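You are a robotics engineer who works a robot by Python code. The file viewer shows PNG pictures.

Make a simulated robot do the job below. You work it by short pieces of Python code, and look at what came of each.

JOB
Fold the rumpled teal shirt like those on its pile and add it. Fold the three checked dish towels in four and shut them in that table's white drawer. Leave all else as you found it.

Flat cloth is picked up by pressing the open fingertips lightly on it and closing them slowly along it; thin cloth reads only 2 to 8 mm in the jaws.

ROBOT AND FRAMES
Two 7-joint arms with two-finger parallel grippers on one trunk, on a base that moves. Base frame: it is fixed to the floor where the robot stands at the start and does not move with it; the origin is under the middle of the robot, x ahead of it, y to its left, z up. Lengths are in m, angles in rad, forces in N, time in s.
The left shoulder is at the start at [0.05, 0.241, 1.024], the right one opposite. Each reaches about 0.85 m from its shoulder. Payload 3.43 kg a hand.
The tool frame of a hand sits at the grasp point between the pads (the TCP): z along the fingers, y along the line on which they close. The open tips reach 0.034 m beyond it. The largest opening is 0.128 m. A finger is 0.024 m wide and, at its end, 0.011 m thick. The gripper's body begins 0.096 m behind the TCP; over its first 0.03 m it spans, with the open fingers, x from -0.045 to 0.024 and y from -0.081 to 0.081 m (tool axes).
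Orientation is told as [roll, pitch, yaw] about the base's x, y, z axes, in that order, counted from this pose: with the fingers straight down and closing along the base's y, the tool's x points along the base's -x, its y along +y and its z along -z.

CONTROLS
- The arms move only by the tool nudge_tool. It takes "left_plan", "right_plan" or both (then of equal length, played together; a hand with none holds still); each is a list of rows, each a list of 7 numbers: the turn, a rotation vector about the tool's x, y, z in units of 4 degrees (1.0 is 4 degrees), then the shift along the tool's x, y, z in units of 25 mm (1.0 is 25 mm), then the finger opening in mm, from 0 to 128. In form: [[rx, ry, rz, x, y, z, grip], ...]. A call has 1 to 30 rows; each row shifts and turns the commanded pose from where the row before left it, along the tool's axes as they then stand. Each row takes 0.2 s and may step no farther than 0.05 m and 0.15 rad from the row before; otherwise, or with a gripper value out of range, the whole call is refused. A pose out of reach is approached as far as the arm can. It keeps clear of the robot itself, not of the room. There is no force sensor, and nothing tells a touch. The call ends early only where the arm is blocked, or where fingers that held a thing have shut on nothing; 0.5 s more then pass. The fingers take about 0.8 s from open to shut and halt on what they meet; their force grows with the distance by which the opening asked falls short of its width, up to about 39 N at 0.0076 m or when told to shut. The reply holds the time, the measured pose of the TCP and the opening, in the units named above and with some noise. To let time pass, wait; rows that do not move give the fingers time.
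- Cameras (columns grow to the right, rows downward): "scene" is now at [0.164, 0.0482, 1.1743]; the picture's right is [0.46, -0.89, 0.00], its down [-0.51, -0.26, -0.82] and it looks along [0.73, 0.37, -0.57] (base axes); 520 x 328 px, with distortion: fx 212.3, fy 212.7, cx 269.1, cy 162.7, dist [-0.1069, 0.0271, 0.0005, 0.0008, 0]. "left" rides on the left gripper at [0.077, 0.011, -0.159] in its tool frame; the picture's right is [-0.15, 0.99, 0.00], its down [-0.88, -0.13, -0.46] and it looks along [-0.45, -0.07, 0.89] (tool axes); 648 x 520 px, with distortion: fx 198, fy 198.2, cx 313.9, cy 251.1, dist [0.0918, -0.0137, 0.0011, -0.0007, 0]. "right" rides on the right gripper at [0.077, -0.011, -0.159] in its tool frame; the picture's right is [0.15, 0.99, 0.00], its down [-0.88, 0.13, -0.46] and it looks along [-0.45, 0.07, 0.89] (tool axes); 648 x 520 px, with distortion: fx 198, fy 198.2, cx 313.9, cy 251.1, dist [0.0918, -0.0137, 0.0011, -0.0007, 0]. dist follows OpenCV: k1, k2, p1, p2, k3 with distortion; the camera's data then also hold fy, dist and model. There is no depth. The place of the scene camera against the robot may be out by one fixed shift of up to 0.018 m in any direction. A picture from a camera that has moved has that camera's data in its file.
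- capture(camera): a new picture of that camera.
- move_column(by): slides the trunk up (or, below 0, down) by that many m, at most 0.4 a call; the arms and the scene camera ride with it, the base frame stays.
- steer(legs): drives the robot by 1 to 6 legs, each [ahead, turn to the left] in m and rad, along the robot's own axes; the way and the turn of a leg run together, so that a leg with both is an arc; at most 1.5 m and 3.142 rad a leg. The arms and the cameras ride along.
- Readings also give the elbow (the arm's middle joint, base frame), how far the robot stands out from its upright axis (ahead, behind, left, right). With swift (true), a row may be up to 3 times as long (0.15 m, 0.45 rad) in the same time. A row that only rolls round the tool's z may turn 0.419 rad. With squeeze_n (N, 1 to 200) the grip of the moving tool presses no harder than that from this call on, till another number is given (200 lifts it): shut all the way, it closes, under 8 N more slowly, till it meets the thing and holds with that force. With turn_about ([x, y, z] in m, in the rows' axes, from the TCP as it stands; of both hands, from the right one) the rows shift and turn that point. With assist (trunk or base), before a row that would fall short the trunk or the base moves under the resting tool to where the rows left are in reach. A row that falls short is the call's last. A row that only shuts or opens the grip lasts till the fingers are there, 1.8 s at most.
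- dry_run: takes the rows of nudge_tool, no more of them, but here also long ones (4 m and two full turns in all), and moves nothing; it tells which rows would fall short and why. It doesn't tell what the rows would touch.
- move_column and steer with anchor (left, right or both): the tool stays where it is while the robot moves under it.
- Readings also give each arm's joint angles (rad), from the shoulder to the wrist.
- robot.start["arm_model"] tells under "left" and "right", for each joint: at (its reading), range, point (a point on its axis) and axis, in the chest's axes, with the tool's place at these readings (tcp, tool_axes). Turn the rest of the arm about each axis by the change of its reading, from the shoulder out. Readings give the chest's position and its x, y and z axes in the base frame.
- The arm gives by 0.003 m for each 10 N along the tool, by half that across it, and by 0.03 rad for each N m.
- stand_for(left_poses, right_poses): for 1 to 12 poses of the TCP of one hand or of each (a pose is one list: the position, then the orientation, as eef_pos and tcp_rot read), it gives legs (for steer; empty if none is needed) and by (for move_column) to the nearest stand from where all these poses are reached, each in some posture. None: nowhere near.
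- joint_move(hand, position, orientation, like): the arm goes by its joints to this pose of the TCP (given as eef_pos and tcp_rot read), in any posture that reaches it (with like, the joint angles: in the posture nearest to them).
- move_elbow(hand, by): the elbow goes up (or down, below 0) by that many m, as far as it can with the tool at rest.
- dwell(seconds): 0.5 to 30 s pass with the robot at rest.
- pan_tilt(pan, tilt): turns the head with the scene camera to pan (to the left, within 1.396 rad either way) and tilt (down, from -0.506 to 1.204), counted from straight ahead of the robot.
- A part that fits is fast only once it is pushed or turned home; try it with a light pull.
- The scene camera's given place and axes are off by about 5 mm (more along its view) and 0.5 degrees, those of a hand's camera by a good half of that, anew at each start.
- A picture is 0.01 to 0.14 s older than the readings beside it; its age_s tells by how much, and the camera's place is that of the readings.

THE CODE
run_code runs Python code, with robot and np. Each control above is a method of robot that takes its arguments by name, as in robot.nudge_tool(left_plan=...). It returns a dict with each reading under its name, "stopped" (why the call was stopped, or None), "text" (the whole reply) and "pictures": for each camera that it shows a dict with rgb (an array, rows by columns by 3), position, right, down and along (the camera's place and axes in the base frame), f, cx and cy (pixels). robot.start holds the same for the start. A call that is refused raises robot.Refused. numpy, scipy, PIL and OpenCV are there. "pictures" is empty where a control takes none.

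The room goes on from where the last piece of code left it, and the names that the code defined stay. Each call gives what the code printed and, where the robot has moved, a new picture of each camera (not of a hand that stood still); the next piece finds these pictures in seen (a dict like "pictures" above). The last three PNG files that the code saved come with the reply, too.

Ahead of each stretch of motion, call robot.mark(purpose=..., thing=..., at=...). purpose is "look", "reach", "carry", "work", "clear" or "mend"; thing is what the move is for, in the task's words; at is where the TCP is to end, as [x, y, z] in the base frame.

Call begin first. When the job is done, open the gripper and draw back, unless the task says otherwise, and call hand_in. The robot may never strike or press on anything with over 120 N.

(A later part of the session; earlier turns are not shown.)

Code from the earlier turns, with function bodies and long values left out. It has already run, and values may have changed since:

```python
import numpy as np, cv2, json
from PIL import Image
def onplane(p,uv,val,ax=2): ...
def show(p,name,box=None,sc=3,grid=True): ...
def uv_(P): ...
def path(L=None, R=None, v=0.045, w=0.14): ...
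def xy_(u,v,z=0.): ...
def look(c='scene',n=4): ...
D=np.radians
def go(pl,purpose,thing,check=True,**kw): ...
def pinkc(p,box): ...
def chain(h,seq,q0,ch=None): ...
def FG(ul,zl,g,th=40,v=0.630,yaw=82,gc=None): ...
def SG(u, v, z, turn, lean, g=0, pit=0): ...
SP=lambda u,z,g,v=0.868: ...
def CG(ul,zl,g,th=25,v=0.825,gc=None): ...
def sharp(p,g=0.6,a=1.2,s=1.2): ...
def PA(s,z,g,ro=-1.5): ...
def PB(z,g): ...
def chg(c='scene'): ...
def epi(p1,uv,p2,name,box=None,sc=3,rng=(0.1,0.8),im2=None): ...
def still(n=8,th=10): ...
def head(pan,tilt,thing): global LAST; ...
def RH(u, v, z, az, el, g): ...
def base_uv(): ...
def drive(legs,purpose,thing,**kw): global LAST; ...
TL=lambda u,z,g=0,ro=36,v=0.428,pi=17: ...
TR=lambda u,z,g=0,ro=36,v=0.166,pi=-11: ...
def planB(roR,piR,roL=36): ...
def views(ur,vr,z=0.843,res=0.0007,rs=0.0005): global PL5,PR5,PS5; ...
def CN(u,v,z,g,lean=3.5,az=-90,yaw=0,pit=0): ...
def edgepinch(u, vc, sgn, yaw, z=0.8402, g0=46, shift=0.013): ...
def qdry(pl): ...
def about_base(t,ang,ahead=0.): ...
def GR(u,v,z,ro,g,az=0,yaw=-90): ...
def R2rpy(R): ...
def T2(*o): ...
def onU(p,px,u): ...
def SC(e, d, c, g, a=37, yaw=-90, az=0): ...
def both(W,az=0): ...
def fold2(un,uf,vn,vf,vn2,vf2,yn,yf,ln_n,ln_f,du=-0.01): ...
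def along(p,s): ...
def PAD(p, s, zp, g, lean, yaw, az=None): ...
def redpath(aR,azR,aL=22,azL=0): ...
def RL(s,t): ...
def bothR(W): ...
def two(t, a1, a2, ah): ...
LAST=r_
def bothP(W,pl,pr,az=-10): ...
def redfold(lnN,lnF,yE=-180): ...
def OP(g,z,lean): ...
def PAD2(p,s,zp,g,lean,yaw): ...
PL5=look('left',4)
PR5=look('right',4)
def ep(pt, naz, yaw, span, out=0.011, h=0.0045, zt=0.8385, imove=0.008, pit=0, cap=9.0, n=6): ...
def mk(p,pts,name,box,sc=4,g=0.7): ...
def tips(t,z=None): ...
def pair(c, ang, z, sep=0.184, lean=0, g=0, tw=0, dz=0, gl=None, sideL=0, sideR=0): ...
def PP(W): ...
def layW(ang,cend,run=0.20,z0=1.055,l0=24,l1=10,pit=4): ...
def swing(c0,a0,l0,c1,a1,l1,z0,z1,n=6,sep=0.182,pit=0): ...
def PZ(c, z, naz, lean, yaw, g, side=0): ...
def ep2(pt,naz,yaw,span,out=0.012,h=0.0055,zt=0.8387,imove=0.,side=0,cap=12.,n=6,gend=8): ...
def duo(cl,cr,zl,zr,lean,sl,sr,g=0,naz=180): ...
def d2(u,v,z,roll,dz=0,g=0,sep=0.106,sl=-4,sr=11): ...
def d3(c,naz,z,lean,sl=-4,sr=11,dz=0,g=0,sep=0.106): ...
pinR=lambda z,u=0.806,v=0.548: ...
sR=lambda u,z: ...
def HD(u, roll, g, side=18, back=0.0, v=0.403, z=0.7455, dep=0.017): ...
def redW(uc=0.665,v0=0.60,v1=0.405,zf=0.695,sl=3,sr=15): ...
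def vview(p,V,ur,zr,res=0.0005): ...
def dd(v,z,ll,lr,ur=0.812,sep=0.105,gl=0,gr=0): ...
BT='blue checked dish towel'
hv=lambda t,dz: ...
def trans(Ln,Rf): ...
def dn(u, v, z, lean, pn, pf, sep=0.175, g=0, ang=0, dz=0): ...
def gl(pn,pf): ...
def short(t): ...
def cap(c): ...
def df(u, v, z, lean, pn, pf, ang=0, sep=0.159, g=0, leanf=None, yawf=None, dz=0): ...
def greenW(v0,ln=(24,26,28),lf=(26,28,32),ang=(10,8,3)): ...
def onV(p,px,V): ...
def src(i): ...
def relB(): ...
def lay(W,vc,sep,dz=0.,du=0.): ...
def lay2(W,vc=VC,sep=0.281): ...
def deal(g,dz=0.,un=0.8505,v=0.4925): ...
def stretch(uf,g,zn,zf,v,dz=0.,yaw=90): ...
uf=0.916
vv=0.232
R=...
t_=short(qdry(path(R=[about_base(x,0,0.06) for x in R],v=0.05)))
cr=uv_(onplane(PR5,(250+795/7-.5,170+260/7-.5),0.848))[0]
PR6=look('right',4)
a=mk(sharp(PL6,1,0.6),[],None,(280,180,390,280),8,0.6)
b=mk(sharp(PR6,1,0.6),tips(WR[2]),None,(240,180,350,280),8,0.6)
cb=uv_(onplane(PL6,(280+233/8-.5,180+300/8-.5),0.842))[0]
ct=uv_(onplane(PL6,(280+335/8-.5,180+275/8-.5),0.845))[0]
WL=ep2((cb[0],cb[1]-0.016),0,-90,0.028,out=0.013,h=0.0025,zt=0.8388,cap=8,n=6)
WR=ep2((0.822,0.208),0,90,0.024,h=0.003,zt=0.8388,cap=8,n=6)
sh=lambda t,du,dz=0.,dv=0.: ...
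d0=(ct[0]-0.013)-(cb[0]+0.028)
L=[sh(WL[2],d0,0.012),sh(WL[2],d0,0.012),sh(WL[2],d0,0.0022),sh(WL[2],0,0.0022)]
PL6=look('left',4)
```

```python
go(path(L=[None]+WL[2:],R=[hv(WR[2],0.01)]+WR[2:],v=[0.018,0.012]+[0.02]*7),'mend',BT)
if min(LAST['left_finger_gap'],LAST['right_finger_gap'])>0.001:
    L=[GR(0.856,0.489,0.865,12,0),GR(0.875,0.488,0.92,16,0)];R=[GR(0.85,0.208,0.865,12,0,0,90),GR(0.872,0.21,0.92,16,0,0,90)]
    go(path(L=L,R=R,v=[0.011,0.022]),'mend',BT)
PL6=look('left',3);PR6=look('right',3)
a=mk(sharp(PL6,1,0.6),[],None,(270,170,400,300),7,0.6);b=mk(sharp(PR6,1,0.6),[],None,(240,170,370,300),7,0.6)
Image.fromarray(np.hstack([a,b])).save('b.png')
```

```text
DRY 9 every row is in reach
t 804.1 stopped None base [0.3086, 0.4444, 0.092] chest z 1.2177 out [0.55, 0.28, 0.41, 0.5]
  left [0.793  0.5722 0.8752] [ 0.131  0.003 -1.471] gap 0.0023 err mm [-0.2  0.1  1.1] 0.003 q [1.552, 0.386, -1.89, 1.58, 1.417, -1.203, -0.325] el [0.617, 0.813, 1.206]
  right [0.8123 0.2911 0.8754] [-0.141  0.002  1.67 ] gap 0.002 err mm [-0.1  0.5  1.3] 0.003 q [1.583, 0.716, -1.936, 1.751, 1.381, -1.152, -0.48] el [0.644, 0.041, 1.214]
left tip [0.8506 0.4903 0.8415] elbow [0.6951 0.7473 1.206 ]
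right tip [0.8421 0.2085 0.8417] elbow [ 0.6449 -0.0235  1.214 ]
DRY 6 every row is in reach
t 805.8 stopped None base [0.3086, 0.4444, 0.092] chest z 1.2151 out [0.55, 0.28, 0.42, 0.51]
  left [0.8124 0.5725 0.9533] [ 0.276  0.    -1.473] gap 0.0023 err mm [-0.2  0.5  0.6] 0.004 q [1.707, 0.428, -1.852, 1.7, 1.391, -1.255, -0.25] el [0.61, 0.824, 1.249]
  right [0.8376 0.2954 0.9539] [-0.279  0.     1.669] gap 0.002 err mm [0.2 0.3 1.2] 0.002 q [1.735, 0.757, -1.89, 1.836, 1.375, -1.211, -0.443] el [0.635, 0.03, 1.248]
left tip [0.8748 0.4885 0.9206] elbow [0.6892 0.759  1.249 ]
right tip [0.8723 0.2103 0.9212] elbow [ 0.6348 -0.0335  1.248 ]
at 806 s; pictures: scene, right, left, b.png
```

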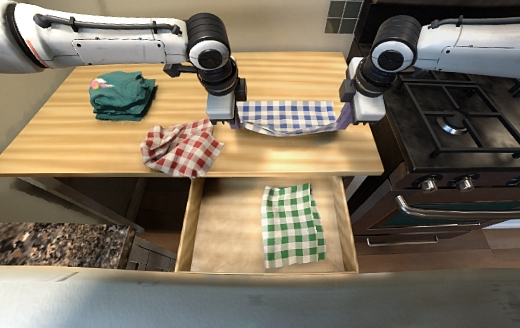

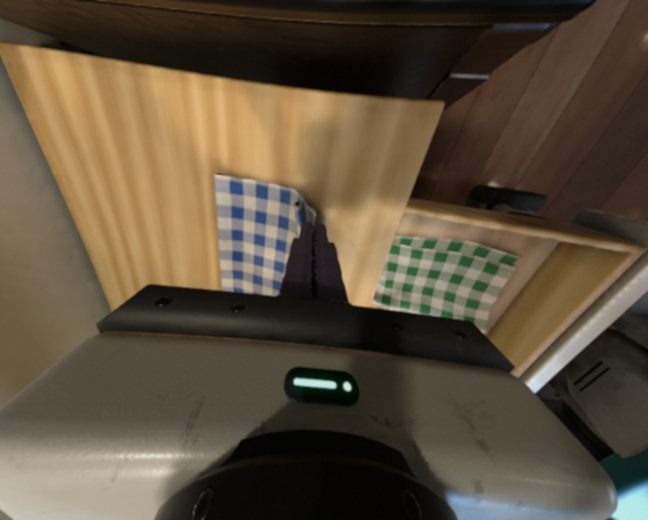

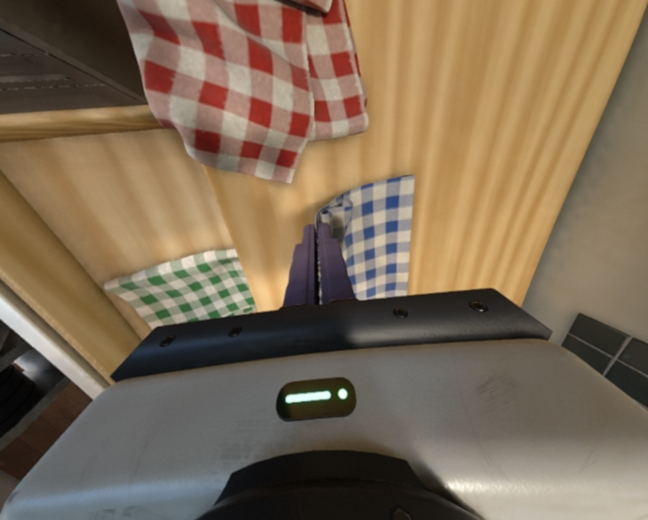

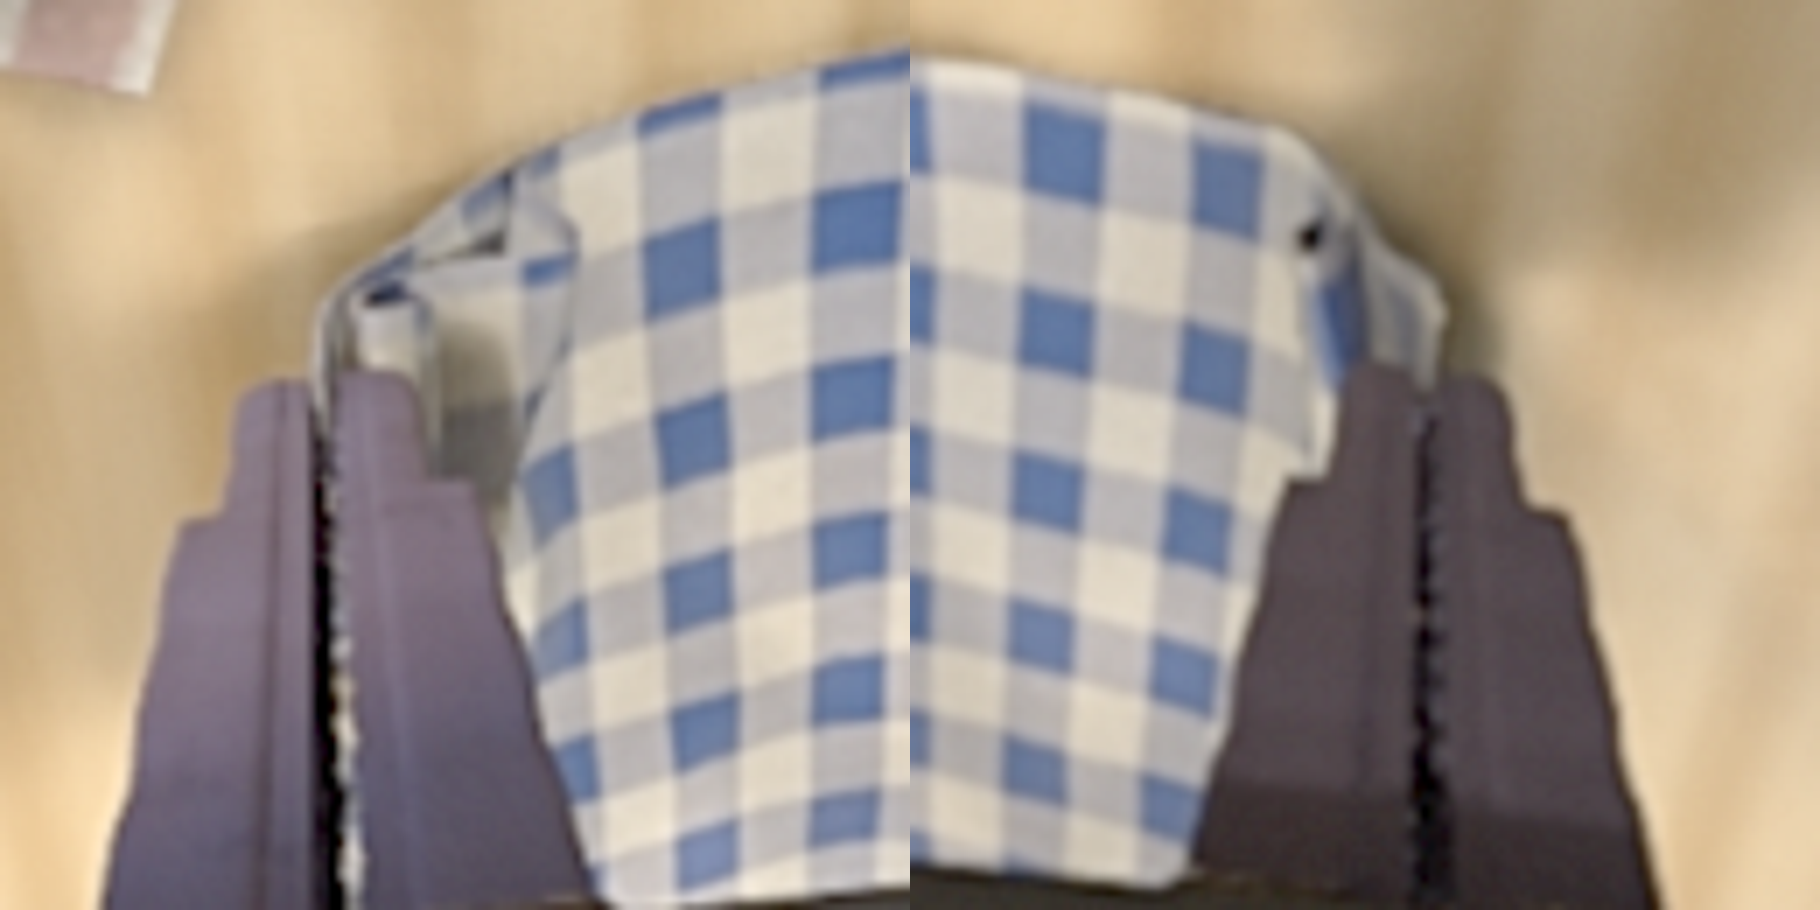

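```python
A=[(0.92,1.02,0.92,1.02,24,0),(0.95,1.13,0.95,1.13,34,0),(0.92,1.24,0.92,1.24,36,0),(0.84,1.30,0.84,1.30,30,0),(0.79,1.345,0.79,1.345,26,0)]
L,R=lay2(A,vc=0.354,sep=0.283)
go(path(L=L,R=R,v=[0.028,0.032,0.032,0.028,0.02],w=0.1),'mend',BT)
still()
PS6=look('scene',3);PL6=look('left',2);PR6=look('right',2)
a=mk(sharp(PL6,1,0.6),[],None,(210,170,340,320),6,0.6);b=mk(sharp(PR6,1,0.6),[],None,(300,160,430,310),6,0.6)
Image.fromarray(np.hstack([a,b])).save('b.png');show(sharp(PS6,0.7,0.6),'s.png',(200,70,390,190),8)
```

```text
DRY 20 every row is in reach
t 811.0 stopped None base [0.3086, 0.4444, 0.092] chest z 1.2155 out [0.45, 0.28, 0.4, 0.48]
  left [0.7213 0.5704 1.3765] [ 0.454  0.003 -1.475] gap 0.0023 err mm [-0.5 -0.   0.9] 0.005 q [2.484, 0.384, -1.527, 1.436, 1.974, -1.834, -0.457] el [0.503, 0.8, 1.449]
  right [0.75   0.2892 1.3759] [-0.45  0.    1.67] gap 0.002 err mm [-0.   0.4  0.3] 0.004 q [2.506, 0.656, -1.564, 1.548, 1.96, -1.873, -0.621] el [0.55, 0.048, 1.423]
left tip [0.7896 0.4956 1.3459] elbow [0.5804 0.7458 1.449 ]
right tip [0.7899 0.2129 1.3453] elbow [ 0.552  -0.0071  1.423 ]
still after 2 2.0
at 813 s; pictures: scene, right, left, b.png, s.png
```

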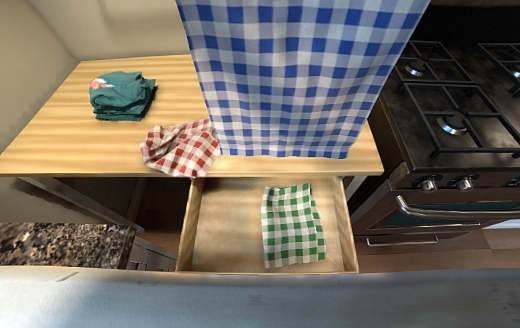

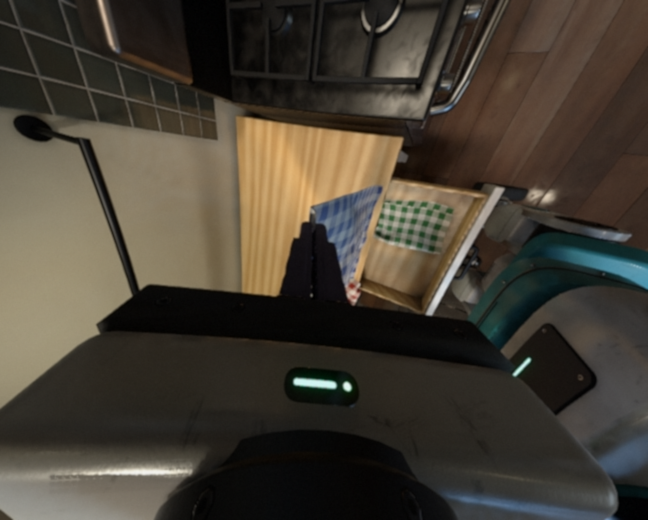

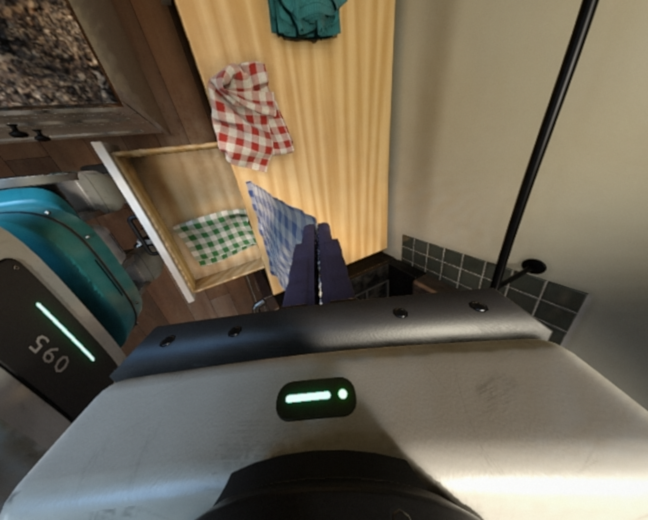

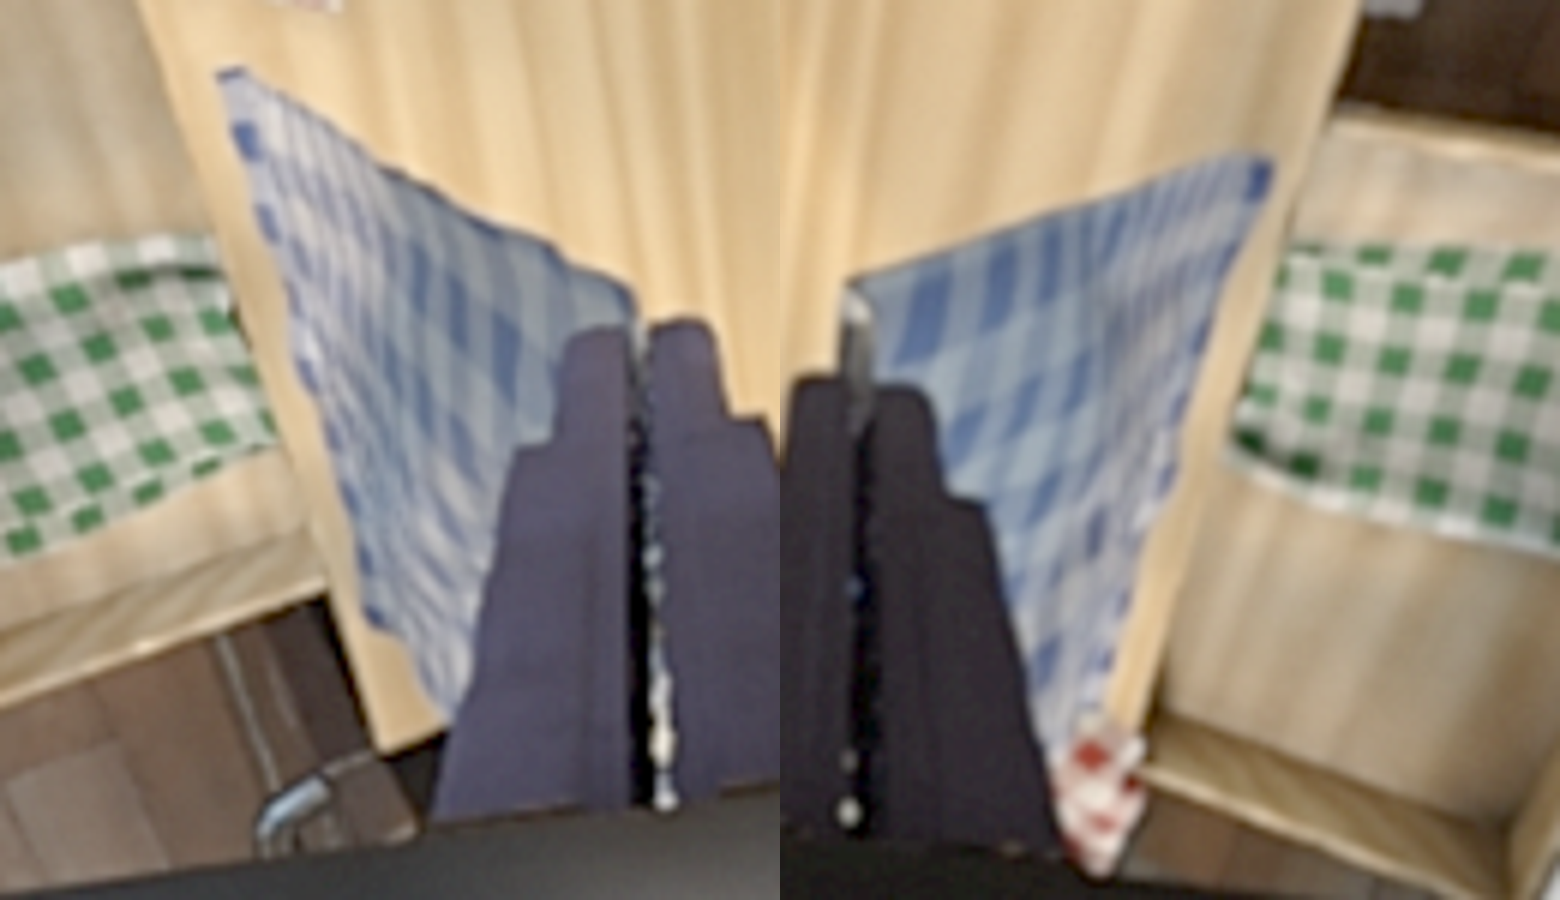

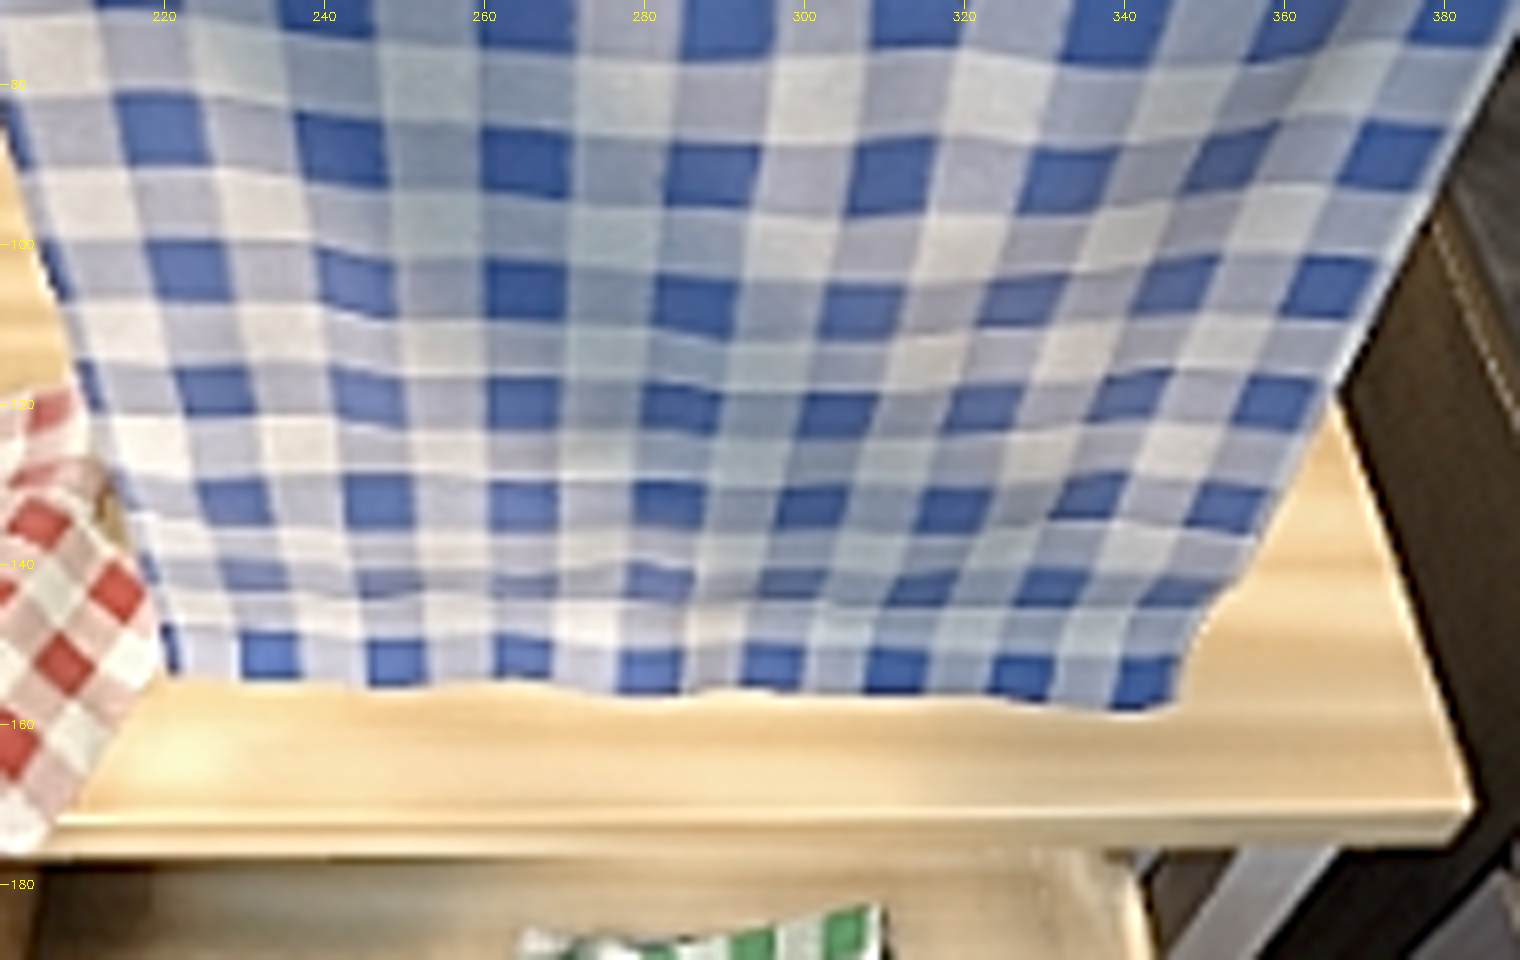

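```python
T2((PL6,(210+218/6-.5,170+78/6-.5)),(PS6,(220.3,153.8)))
T2((PR6,(300+(1272-780)/6-.5,160+158/6-.5)),(PS6,(346.5,157.5)))
for px in ((233,154.5),(281,156.5),(342,158.5),(281,133),(283,120.5),(286,107),(288,92)): print(onU(PS6,px,0.79))
```

```text
[0.7917 0.5196 0.9012] [array([-1.2, -1.1]), array([ 1.3, -0.9])]
[0.7902 0.2017 0.8809] [array([ 0.5, -0.3]), array([-0.4, -0.4])]
[0.79   0.4913 0.8964]
[0.79   0.3706 0.8858]
[0.79   0.2107 0.8747]
[0.79   0.374  0.9778]
[0.79   0.3714 1.0169]
[0.79   0.3674 1.0536]
[0.79   0.3658 1.0889]
at 813 s; pictures: none, as the robot has not moved
```

```python
def lay3(W,vc=0.354,sep=0.283,dr=0.008):
    return [GR(u,vc+sep/2,z-dr/2,ro,g) for u,z,ro,g in W],[GR(u,vc-sep/2,z+dr/2,ro,g,0,90) for u,z,ro,g in W]
L,R=lay3([(0.776,1.312,24,0),(0.815,1.283,27,0),(0.857,1.254,31,0),(0.912,1.208,37,0)])
go(path(L=L,R=R,v=[0.012,0.017,0.018,0.02],w=0.07),'work',BT)
views((0.74,0.94),(0.14,0.56),z=0.841)
```

```text
DRY 14 every row is in reach
t 816.4 stopped None base [0.3085, 0.4444, 0.092] chest z 1.2155 out [0.57, 0.28, 0.42, 0.5]
  left [0.8368 0.5818 1.2321] [ 0.648  0.004 -1.471] gap 0.0023 err mm [-0.8 -0.2  0.9] 0.005 q [2.224, 0.463, -1.723, 1.702, 1.553, -1.426, -0.33] el [0.55, 0.828, 1.387]
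  right [0.8659 0.3005 1.2395] [-0.646 -0.002  1.667] gap 0.002 err mm [0.  0.1 0.3] 0.004 q [2.217, 0.759, -1.702, 1.792, 1.543, -1.442, -0.532] el [0.591, 0.026, 1.357]
left tip [0.9112 0.4955 1.205 ] elbow [0.6299 0.769  1.387 ]
right tip [0.912  0.2125 1.2124] elbow [ 0.5906 -0.0331  1.357 ]
at 818 s; pictures: scene, right, left, t.png, a.png
```

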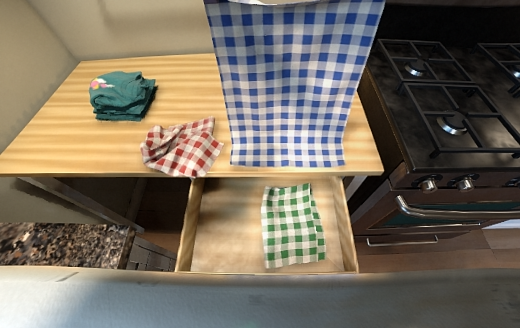

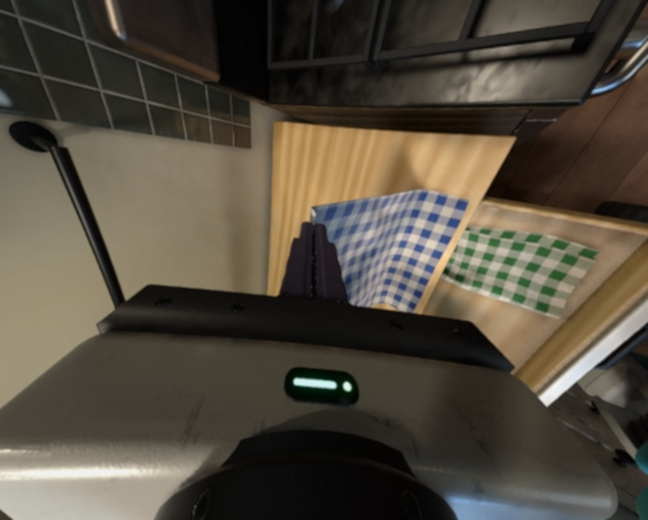

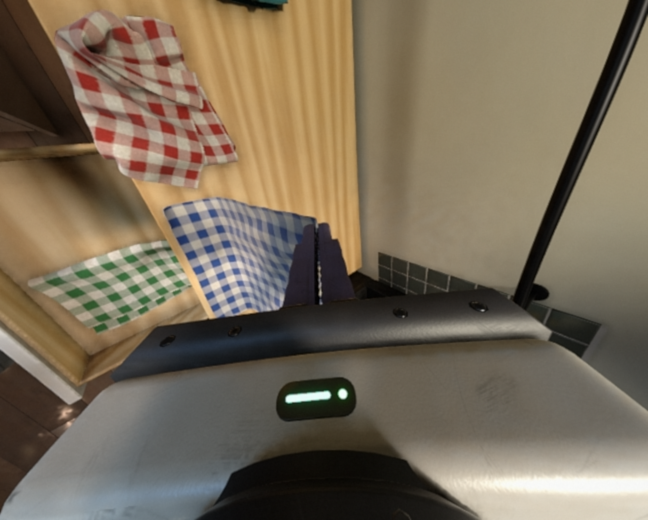

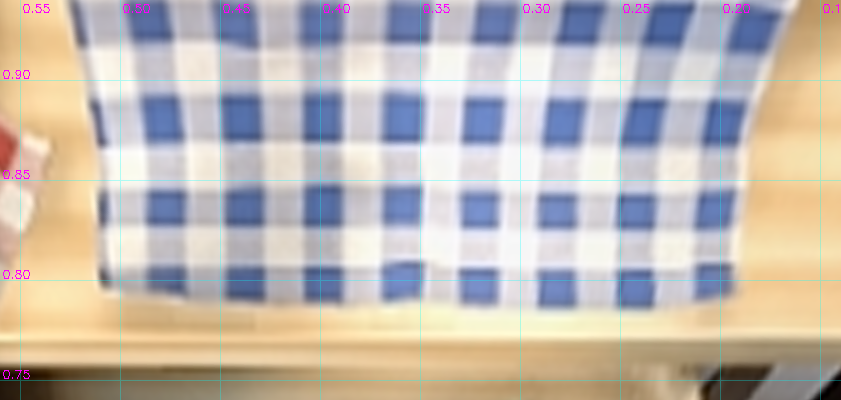

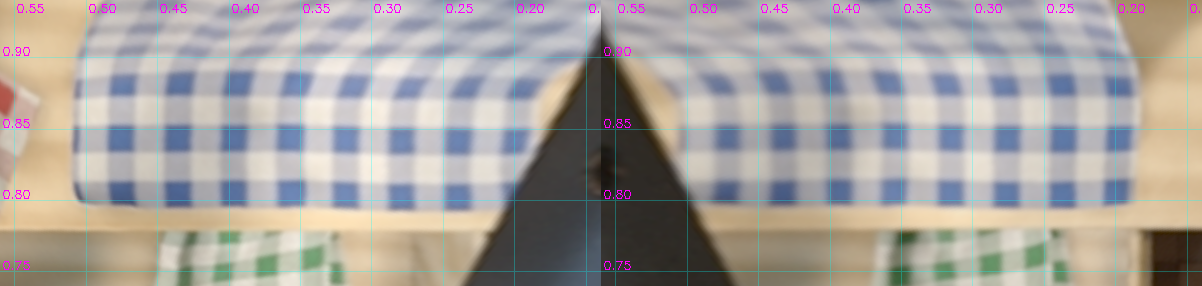

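```python
A=[(0.97,1.155,45,0),(1.04,1.092,54,0),(1.101,1.034,60,0),(1.058,1.03,54,0),(0.985,1.016,44,0),(0.908,0.968,35,0),(0.856,0.908,30,0),(0.836,0.875,28,0)]
L=[GR(u+d,0.352+0.1415,z-dz,ro,g) for (u,z,ro,g),d,dz in zip(A,[0,0,0,0,.002,.003,.004,.004],[.004,.004,.004,.004,.003,.002,.001,0])]
R=[GR(u-d,0.352-0.1415,z+dz,ro,g,0,90) for (u,z,ro,g),d,dz in zip(A,[0,0,0,0,.002,.003,.004,.004],[.004,.004,.004,.004,.003,.002,.001,0])]
go(path(L=L,R=R,v=[0.022,0.024,0.022,0.02,0.024,0.025,0.02,0.014],w=0.08),'work',BT)
views((0.76,1.08),(0.14,0.56),z=0.843)
a=mk(sharp(PL5,1,0.6),[],None,(260,170,440,300),5,0.6);b=mk(sharp(PR5,1,0.6),[],None,(190,160,370,290),5,0.6)
Image.fromarray(np.hstack([a,b])).save('b.png')
```

```text
DRY 29 every row is in reach
t 824.4 stopped None base [0.3086, 0.4444, 0.092] chest z 1.2149 out [0.5, 0.28, 0.42, 0.53]
  left [0.7699 0.5732 0.9056] [ 0.492  0.    -1.468] gap 0.0023 err mm [-0.8 -0.1  0.6] 0.004 q [1.716, 0.431, -2.073, 2.004, 0.965, -1.168, 0.218] el [0.609, 0.826, 1.247]
  right [0.791  0.2909 0.9059] [-0.487 -0.002  1.67 ] gap 0.002 err mm [ 0.1 -0.   0.9] 0.003 q [1.686, 0.84, -2.07, 2.152, 0.871, -1.114, -0.026] el [0.621, 0.009, 1.231]
left tip [0.8393 0.4935 0.8756] elbow [0.6884 0.7611 1.247 ]
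right tip [0.832  0.2105 0.8759] elbow [ 0.6188 -0.053   1.231 ]
at 829 s; pictures: scene, right, left, t.png, a.png, b.png
```

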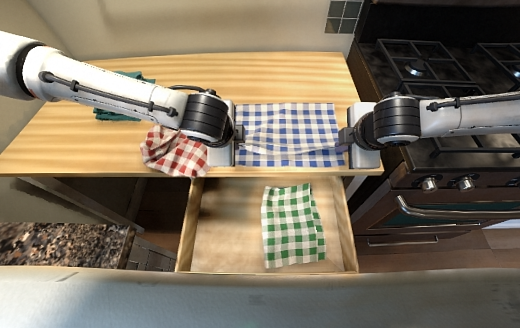

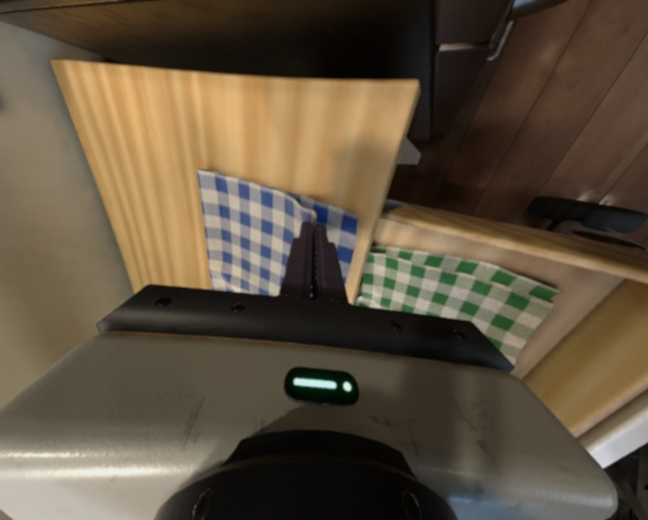

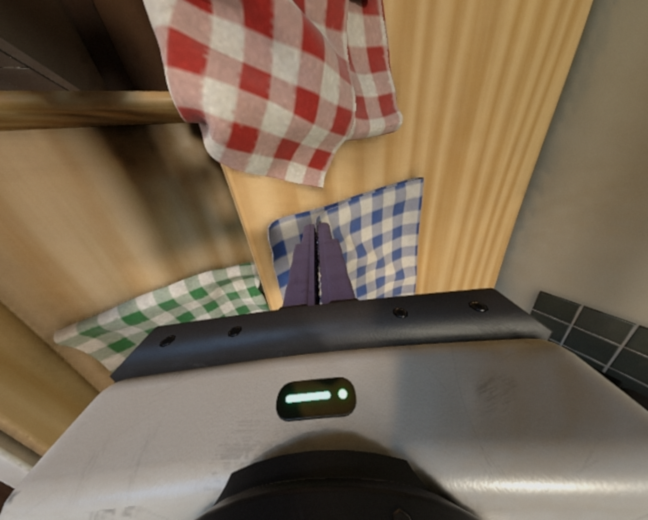

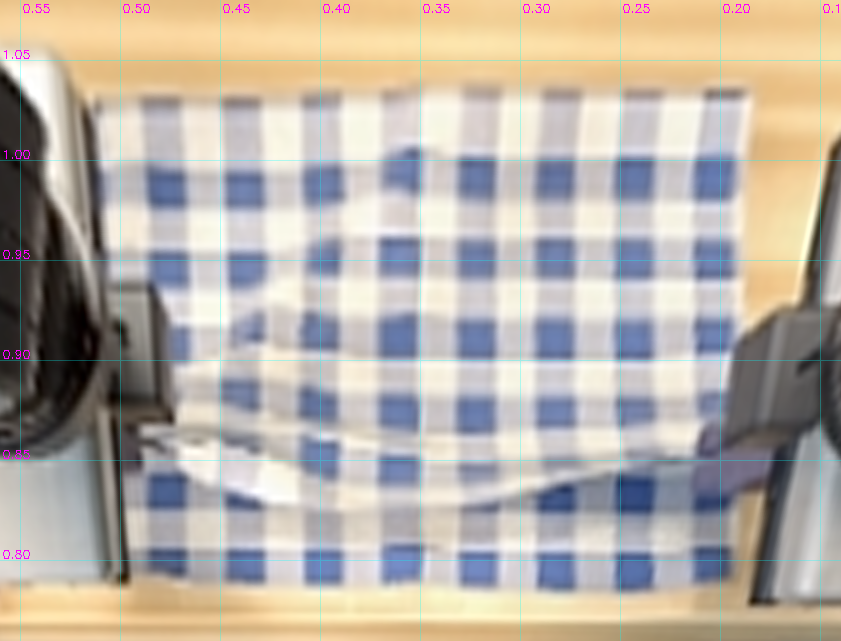

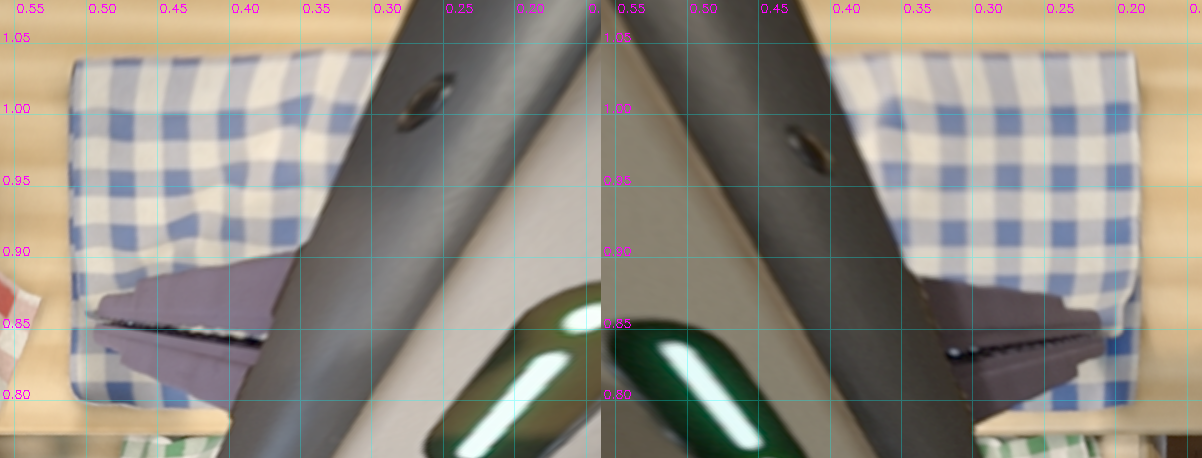

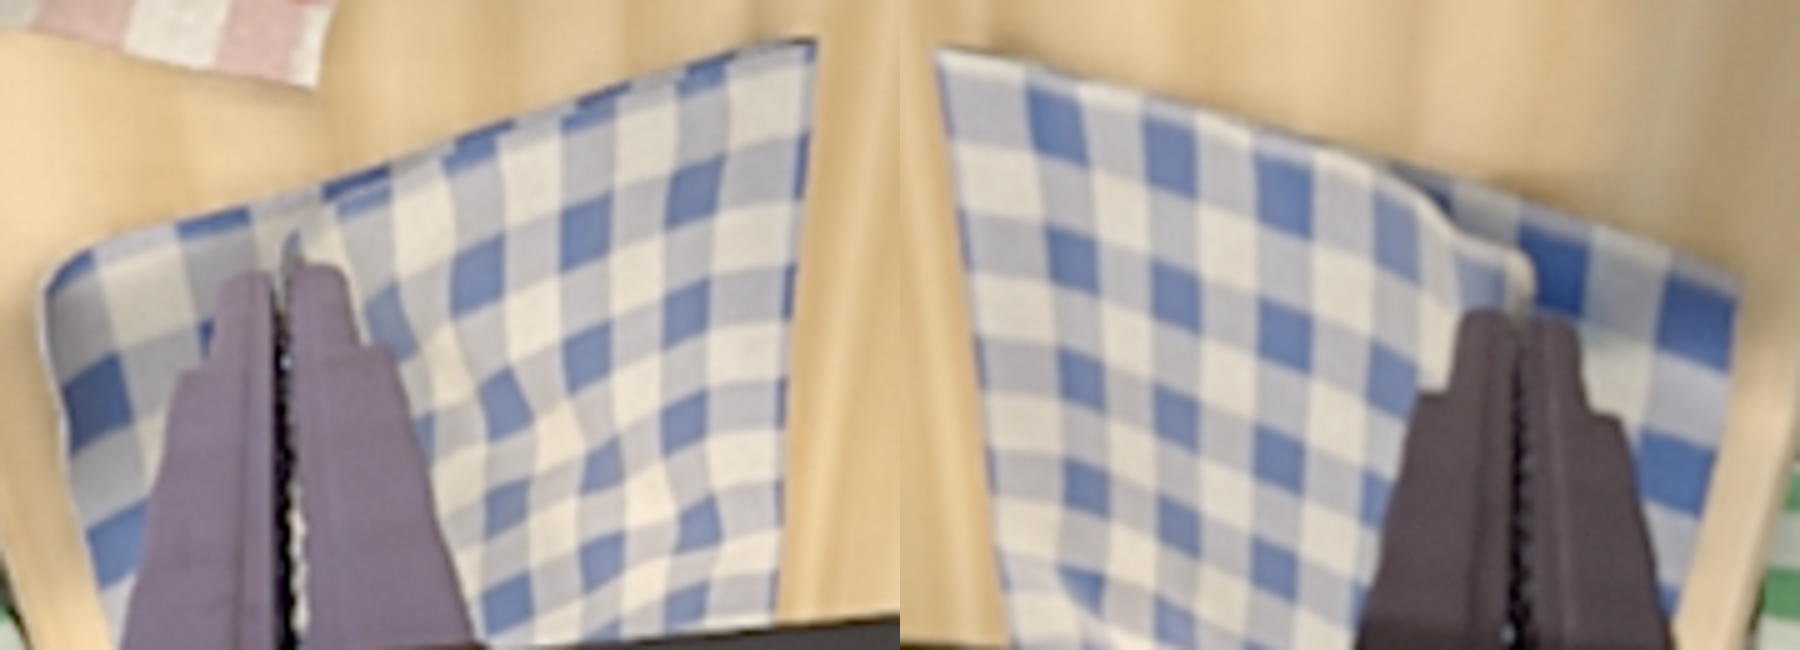

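```python
A=[(0.828,0.859,0.823,0.859,30,0),(0.823,0.851,0.818,0.851,31,0),(0.814,0.853,0.809,0.853,24,14),(0.800,0.855,0.796,0.855,17,20),(0.787,0.862,0.784,0.862,12,28),(0.79,0.895,0.79,0.895,9,36)]
L,R=lay2(A,vc=0.353,sep=0.286)
go(path(L=L,R=R,v=[0.01,0.008,0.01,0.009,0.01,0.02],w=0.08),'work',BT)
views((0.76,1.08),(0.14,0.56),z=0.843)
a=mk(sharp(PL5,1,0.6),[],None,(290,170,450,300),6,0.6);b=mk(sharp(PR5,1,0.6),[],None,(180,160,340,290),6,0.6)
Image.fromarray(np.hstack([a,b])).save('b.png')
```

```text
DRY 13 every row is in reach
t 833.0 stopped None base [0.3086, 0.4444, 0.092] chest z 1.2163 out [0.48, 0.28, 0.43, 0.52]
  left [0.7305 0.5721 0.9284] [ 0.159  0.    -1.47 ] gap 0.036 err mm [-0.7  0.2 -0.2] 0.002 q [1.763, 0.469, -1.97, 1.923, 1.461, -1.201, -0.098] el [0.602, 0.836, 1.263]
  right [0.7592 0.2869 0.9292] [-0.162 -0.004  1.672] gap 0.0357 err mm [-0.6 -0.4  0.6] 0.006 q [1.782, 0.819, -2.009, 2.039, 1.415, -1.196, -0.332] el [0.622, 0.014, 1.255]
left tip [0.7893 0.4963 0.8948] elbow [0.6825 0.7717 1.263 ]
right tip [0.7895 0.2098 0.8956] elbow [ 0.6203 -0.0482  1.255 ]
at 833 s; pictures: scene, right, left, t.png, a.png, b.png
```

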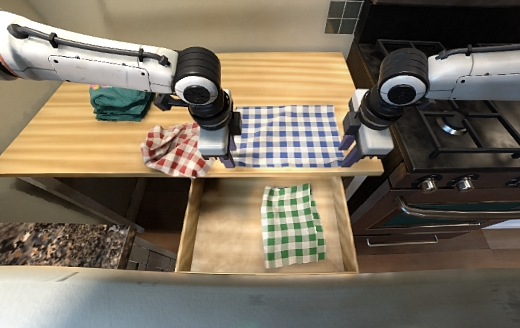

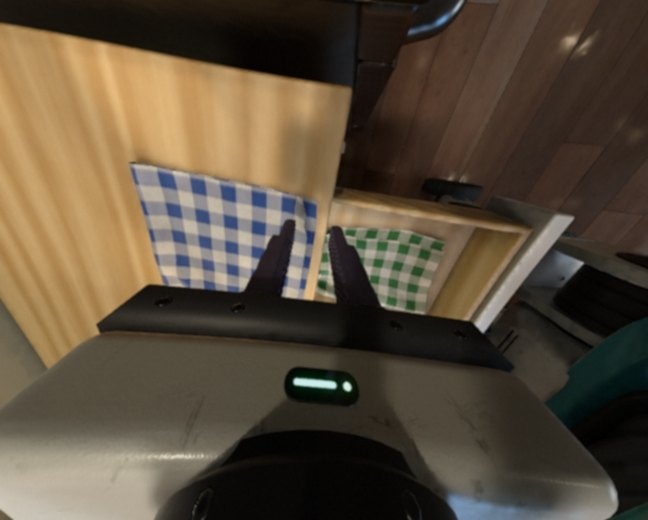

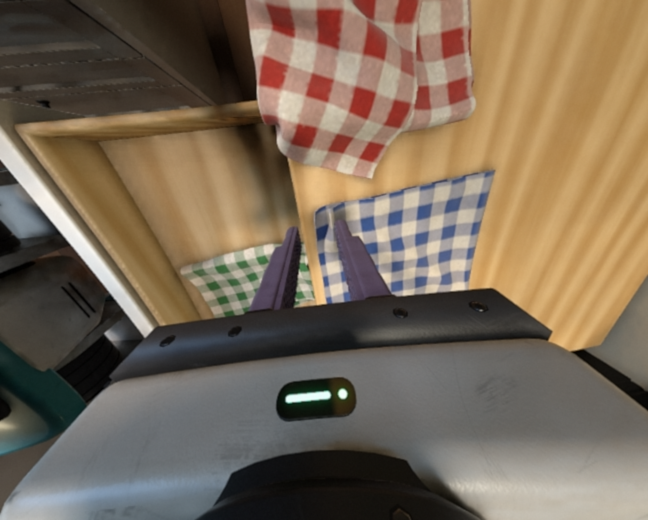

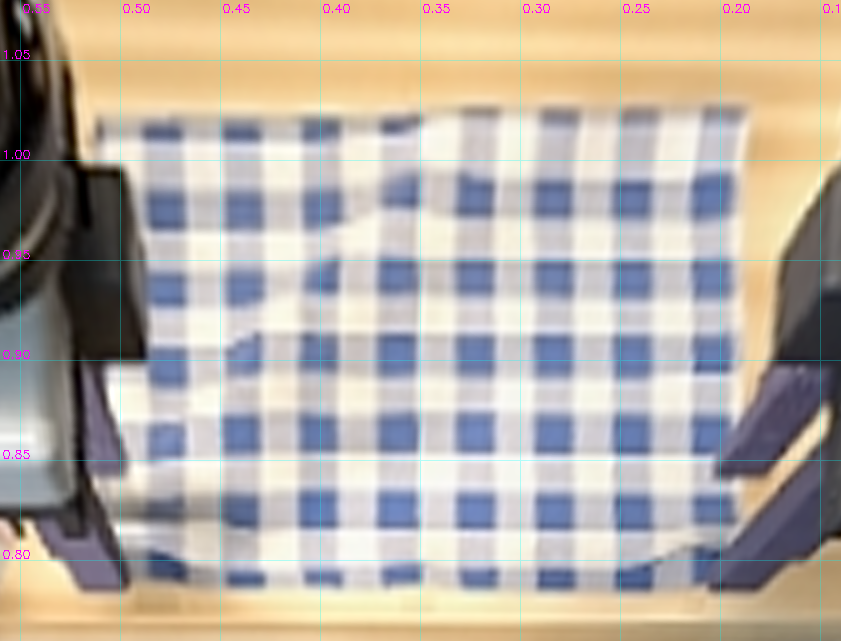

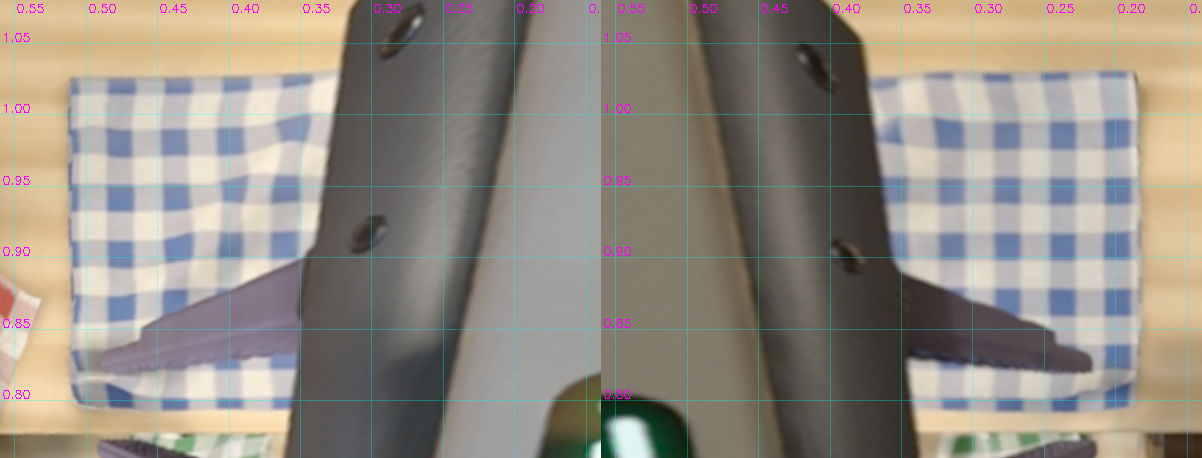

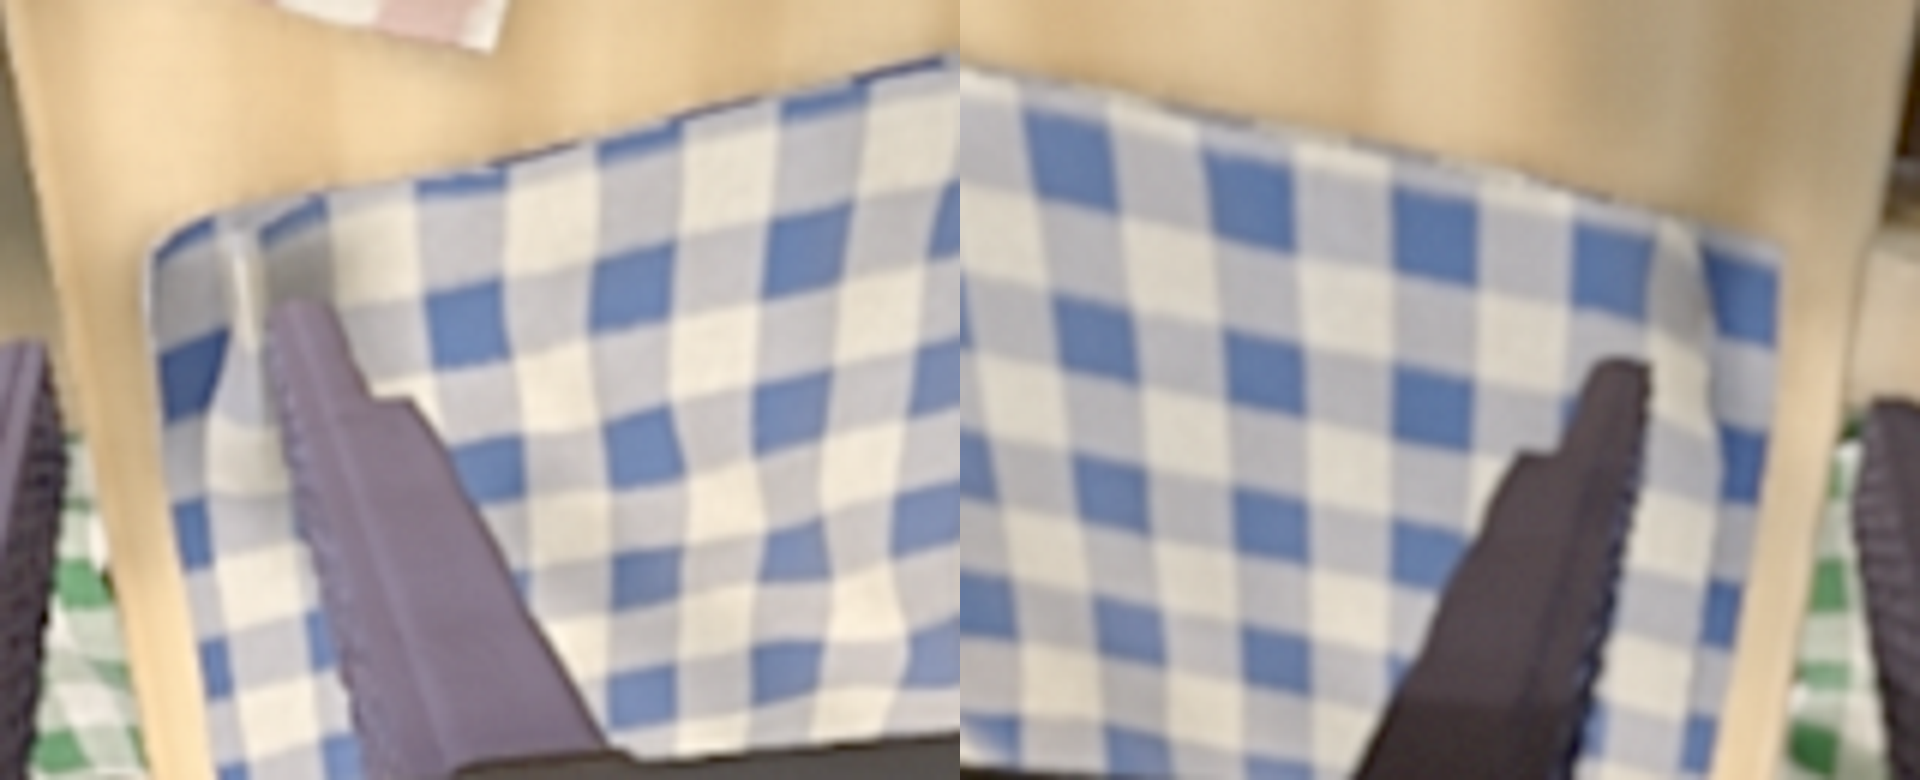

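```python
VM=0.349
WR=ep2((0.807,VM+0.022),-90,0,0.056,h=0.005,side=-4,cap=9,n=8,imove=0.004)
Lw=PZ((0.99,0.43),0.925,-90,14,-180,50,-19)
Rt=PZ((0.807,0.323),0.852,-90,0,0,0,-12)
for pf in (16,18,20,22):
    WL=ep2((0.995,VM+0.015),-90,-180,0.044,h=0.0085,side=-pf,cap=15,out=0.013,n=7)
    plan=path(L=[GR(0.87,0.50,0.93,12,44,0,-130),Lw,None,None,None,hv(WL[0],0.0),WL[2],WL[-1]],R=[GR(0.80,0.26,0.905,7,52,0,48),WR[0],WR[2],WR[-1],Rt,None,None,None],v=0.1,w=0.4)
    t_=short(qdry(plan));print(pf,t_)
    if t_=='OK':break
if t_=='OK':
    go(path(L=[GR(0.87,0.50,0.93,12,44,0,-130),Lw]+[None]*(len(WR)-1),R=[GR(0.80,0.26,0.905,7,52,0,48)]+WR,v=[0.035,0.035,0.025,0.012]+[0.02]*9),'reach',BT)
    PR6=look('right',4);PL6=look('left',3)
    a=mk(sharp(PR6,1.0,0.6),[],None,(250,170,380,300),7);b=mk(sharp(PL6,1.0,0.6),tips(WL[2]),None,(200,140,382,322),5)
    Image.fromarray(np.hstack([a,b])).save('b.png')
```

```text
16 OK
DRY 25 every row is in reach
t 838.2 stopped None base [0.3086, 0.4444, 0.092] chest z 1.2158 out [0.66, 0.28, 0.38, 0.37]
  left [0.9295 0.5338 0.9562] [ 0.255  0.325 -2.962] gap 0.0499 err mm [-0.8  0.5  0. ] 0.005 q [1.639, 0.267, -1.838, 1.197, 1.581, -0.976, -2.138] el [0.63, 0.778, 1.2309]
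  right [0.7678 0.409  0.8786] [-0.15  -0.073  0.114] gap 0.0107 err mm [-0.   2.1  3.8] 0.009 q [1.623, 0.274, -1.97, 1.625, 1.491, -1.314, 1.361] el [0.689, 0.169, 1.224]
left tip [0.9893 0.4306 0.925 ] elbow [0.7045 0.7112 1.2309]
right tip [0.8073 0.3253 0.8451] elbow [0.7024 0.0994 1.224 ]
at 838 s; pictures: scene, right, left, b.png
```

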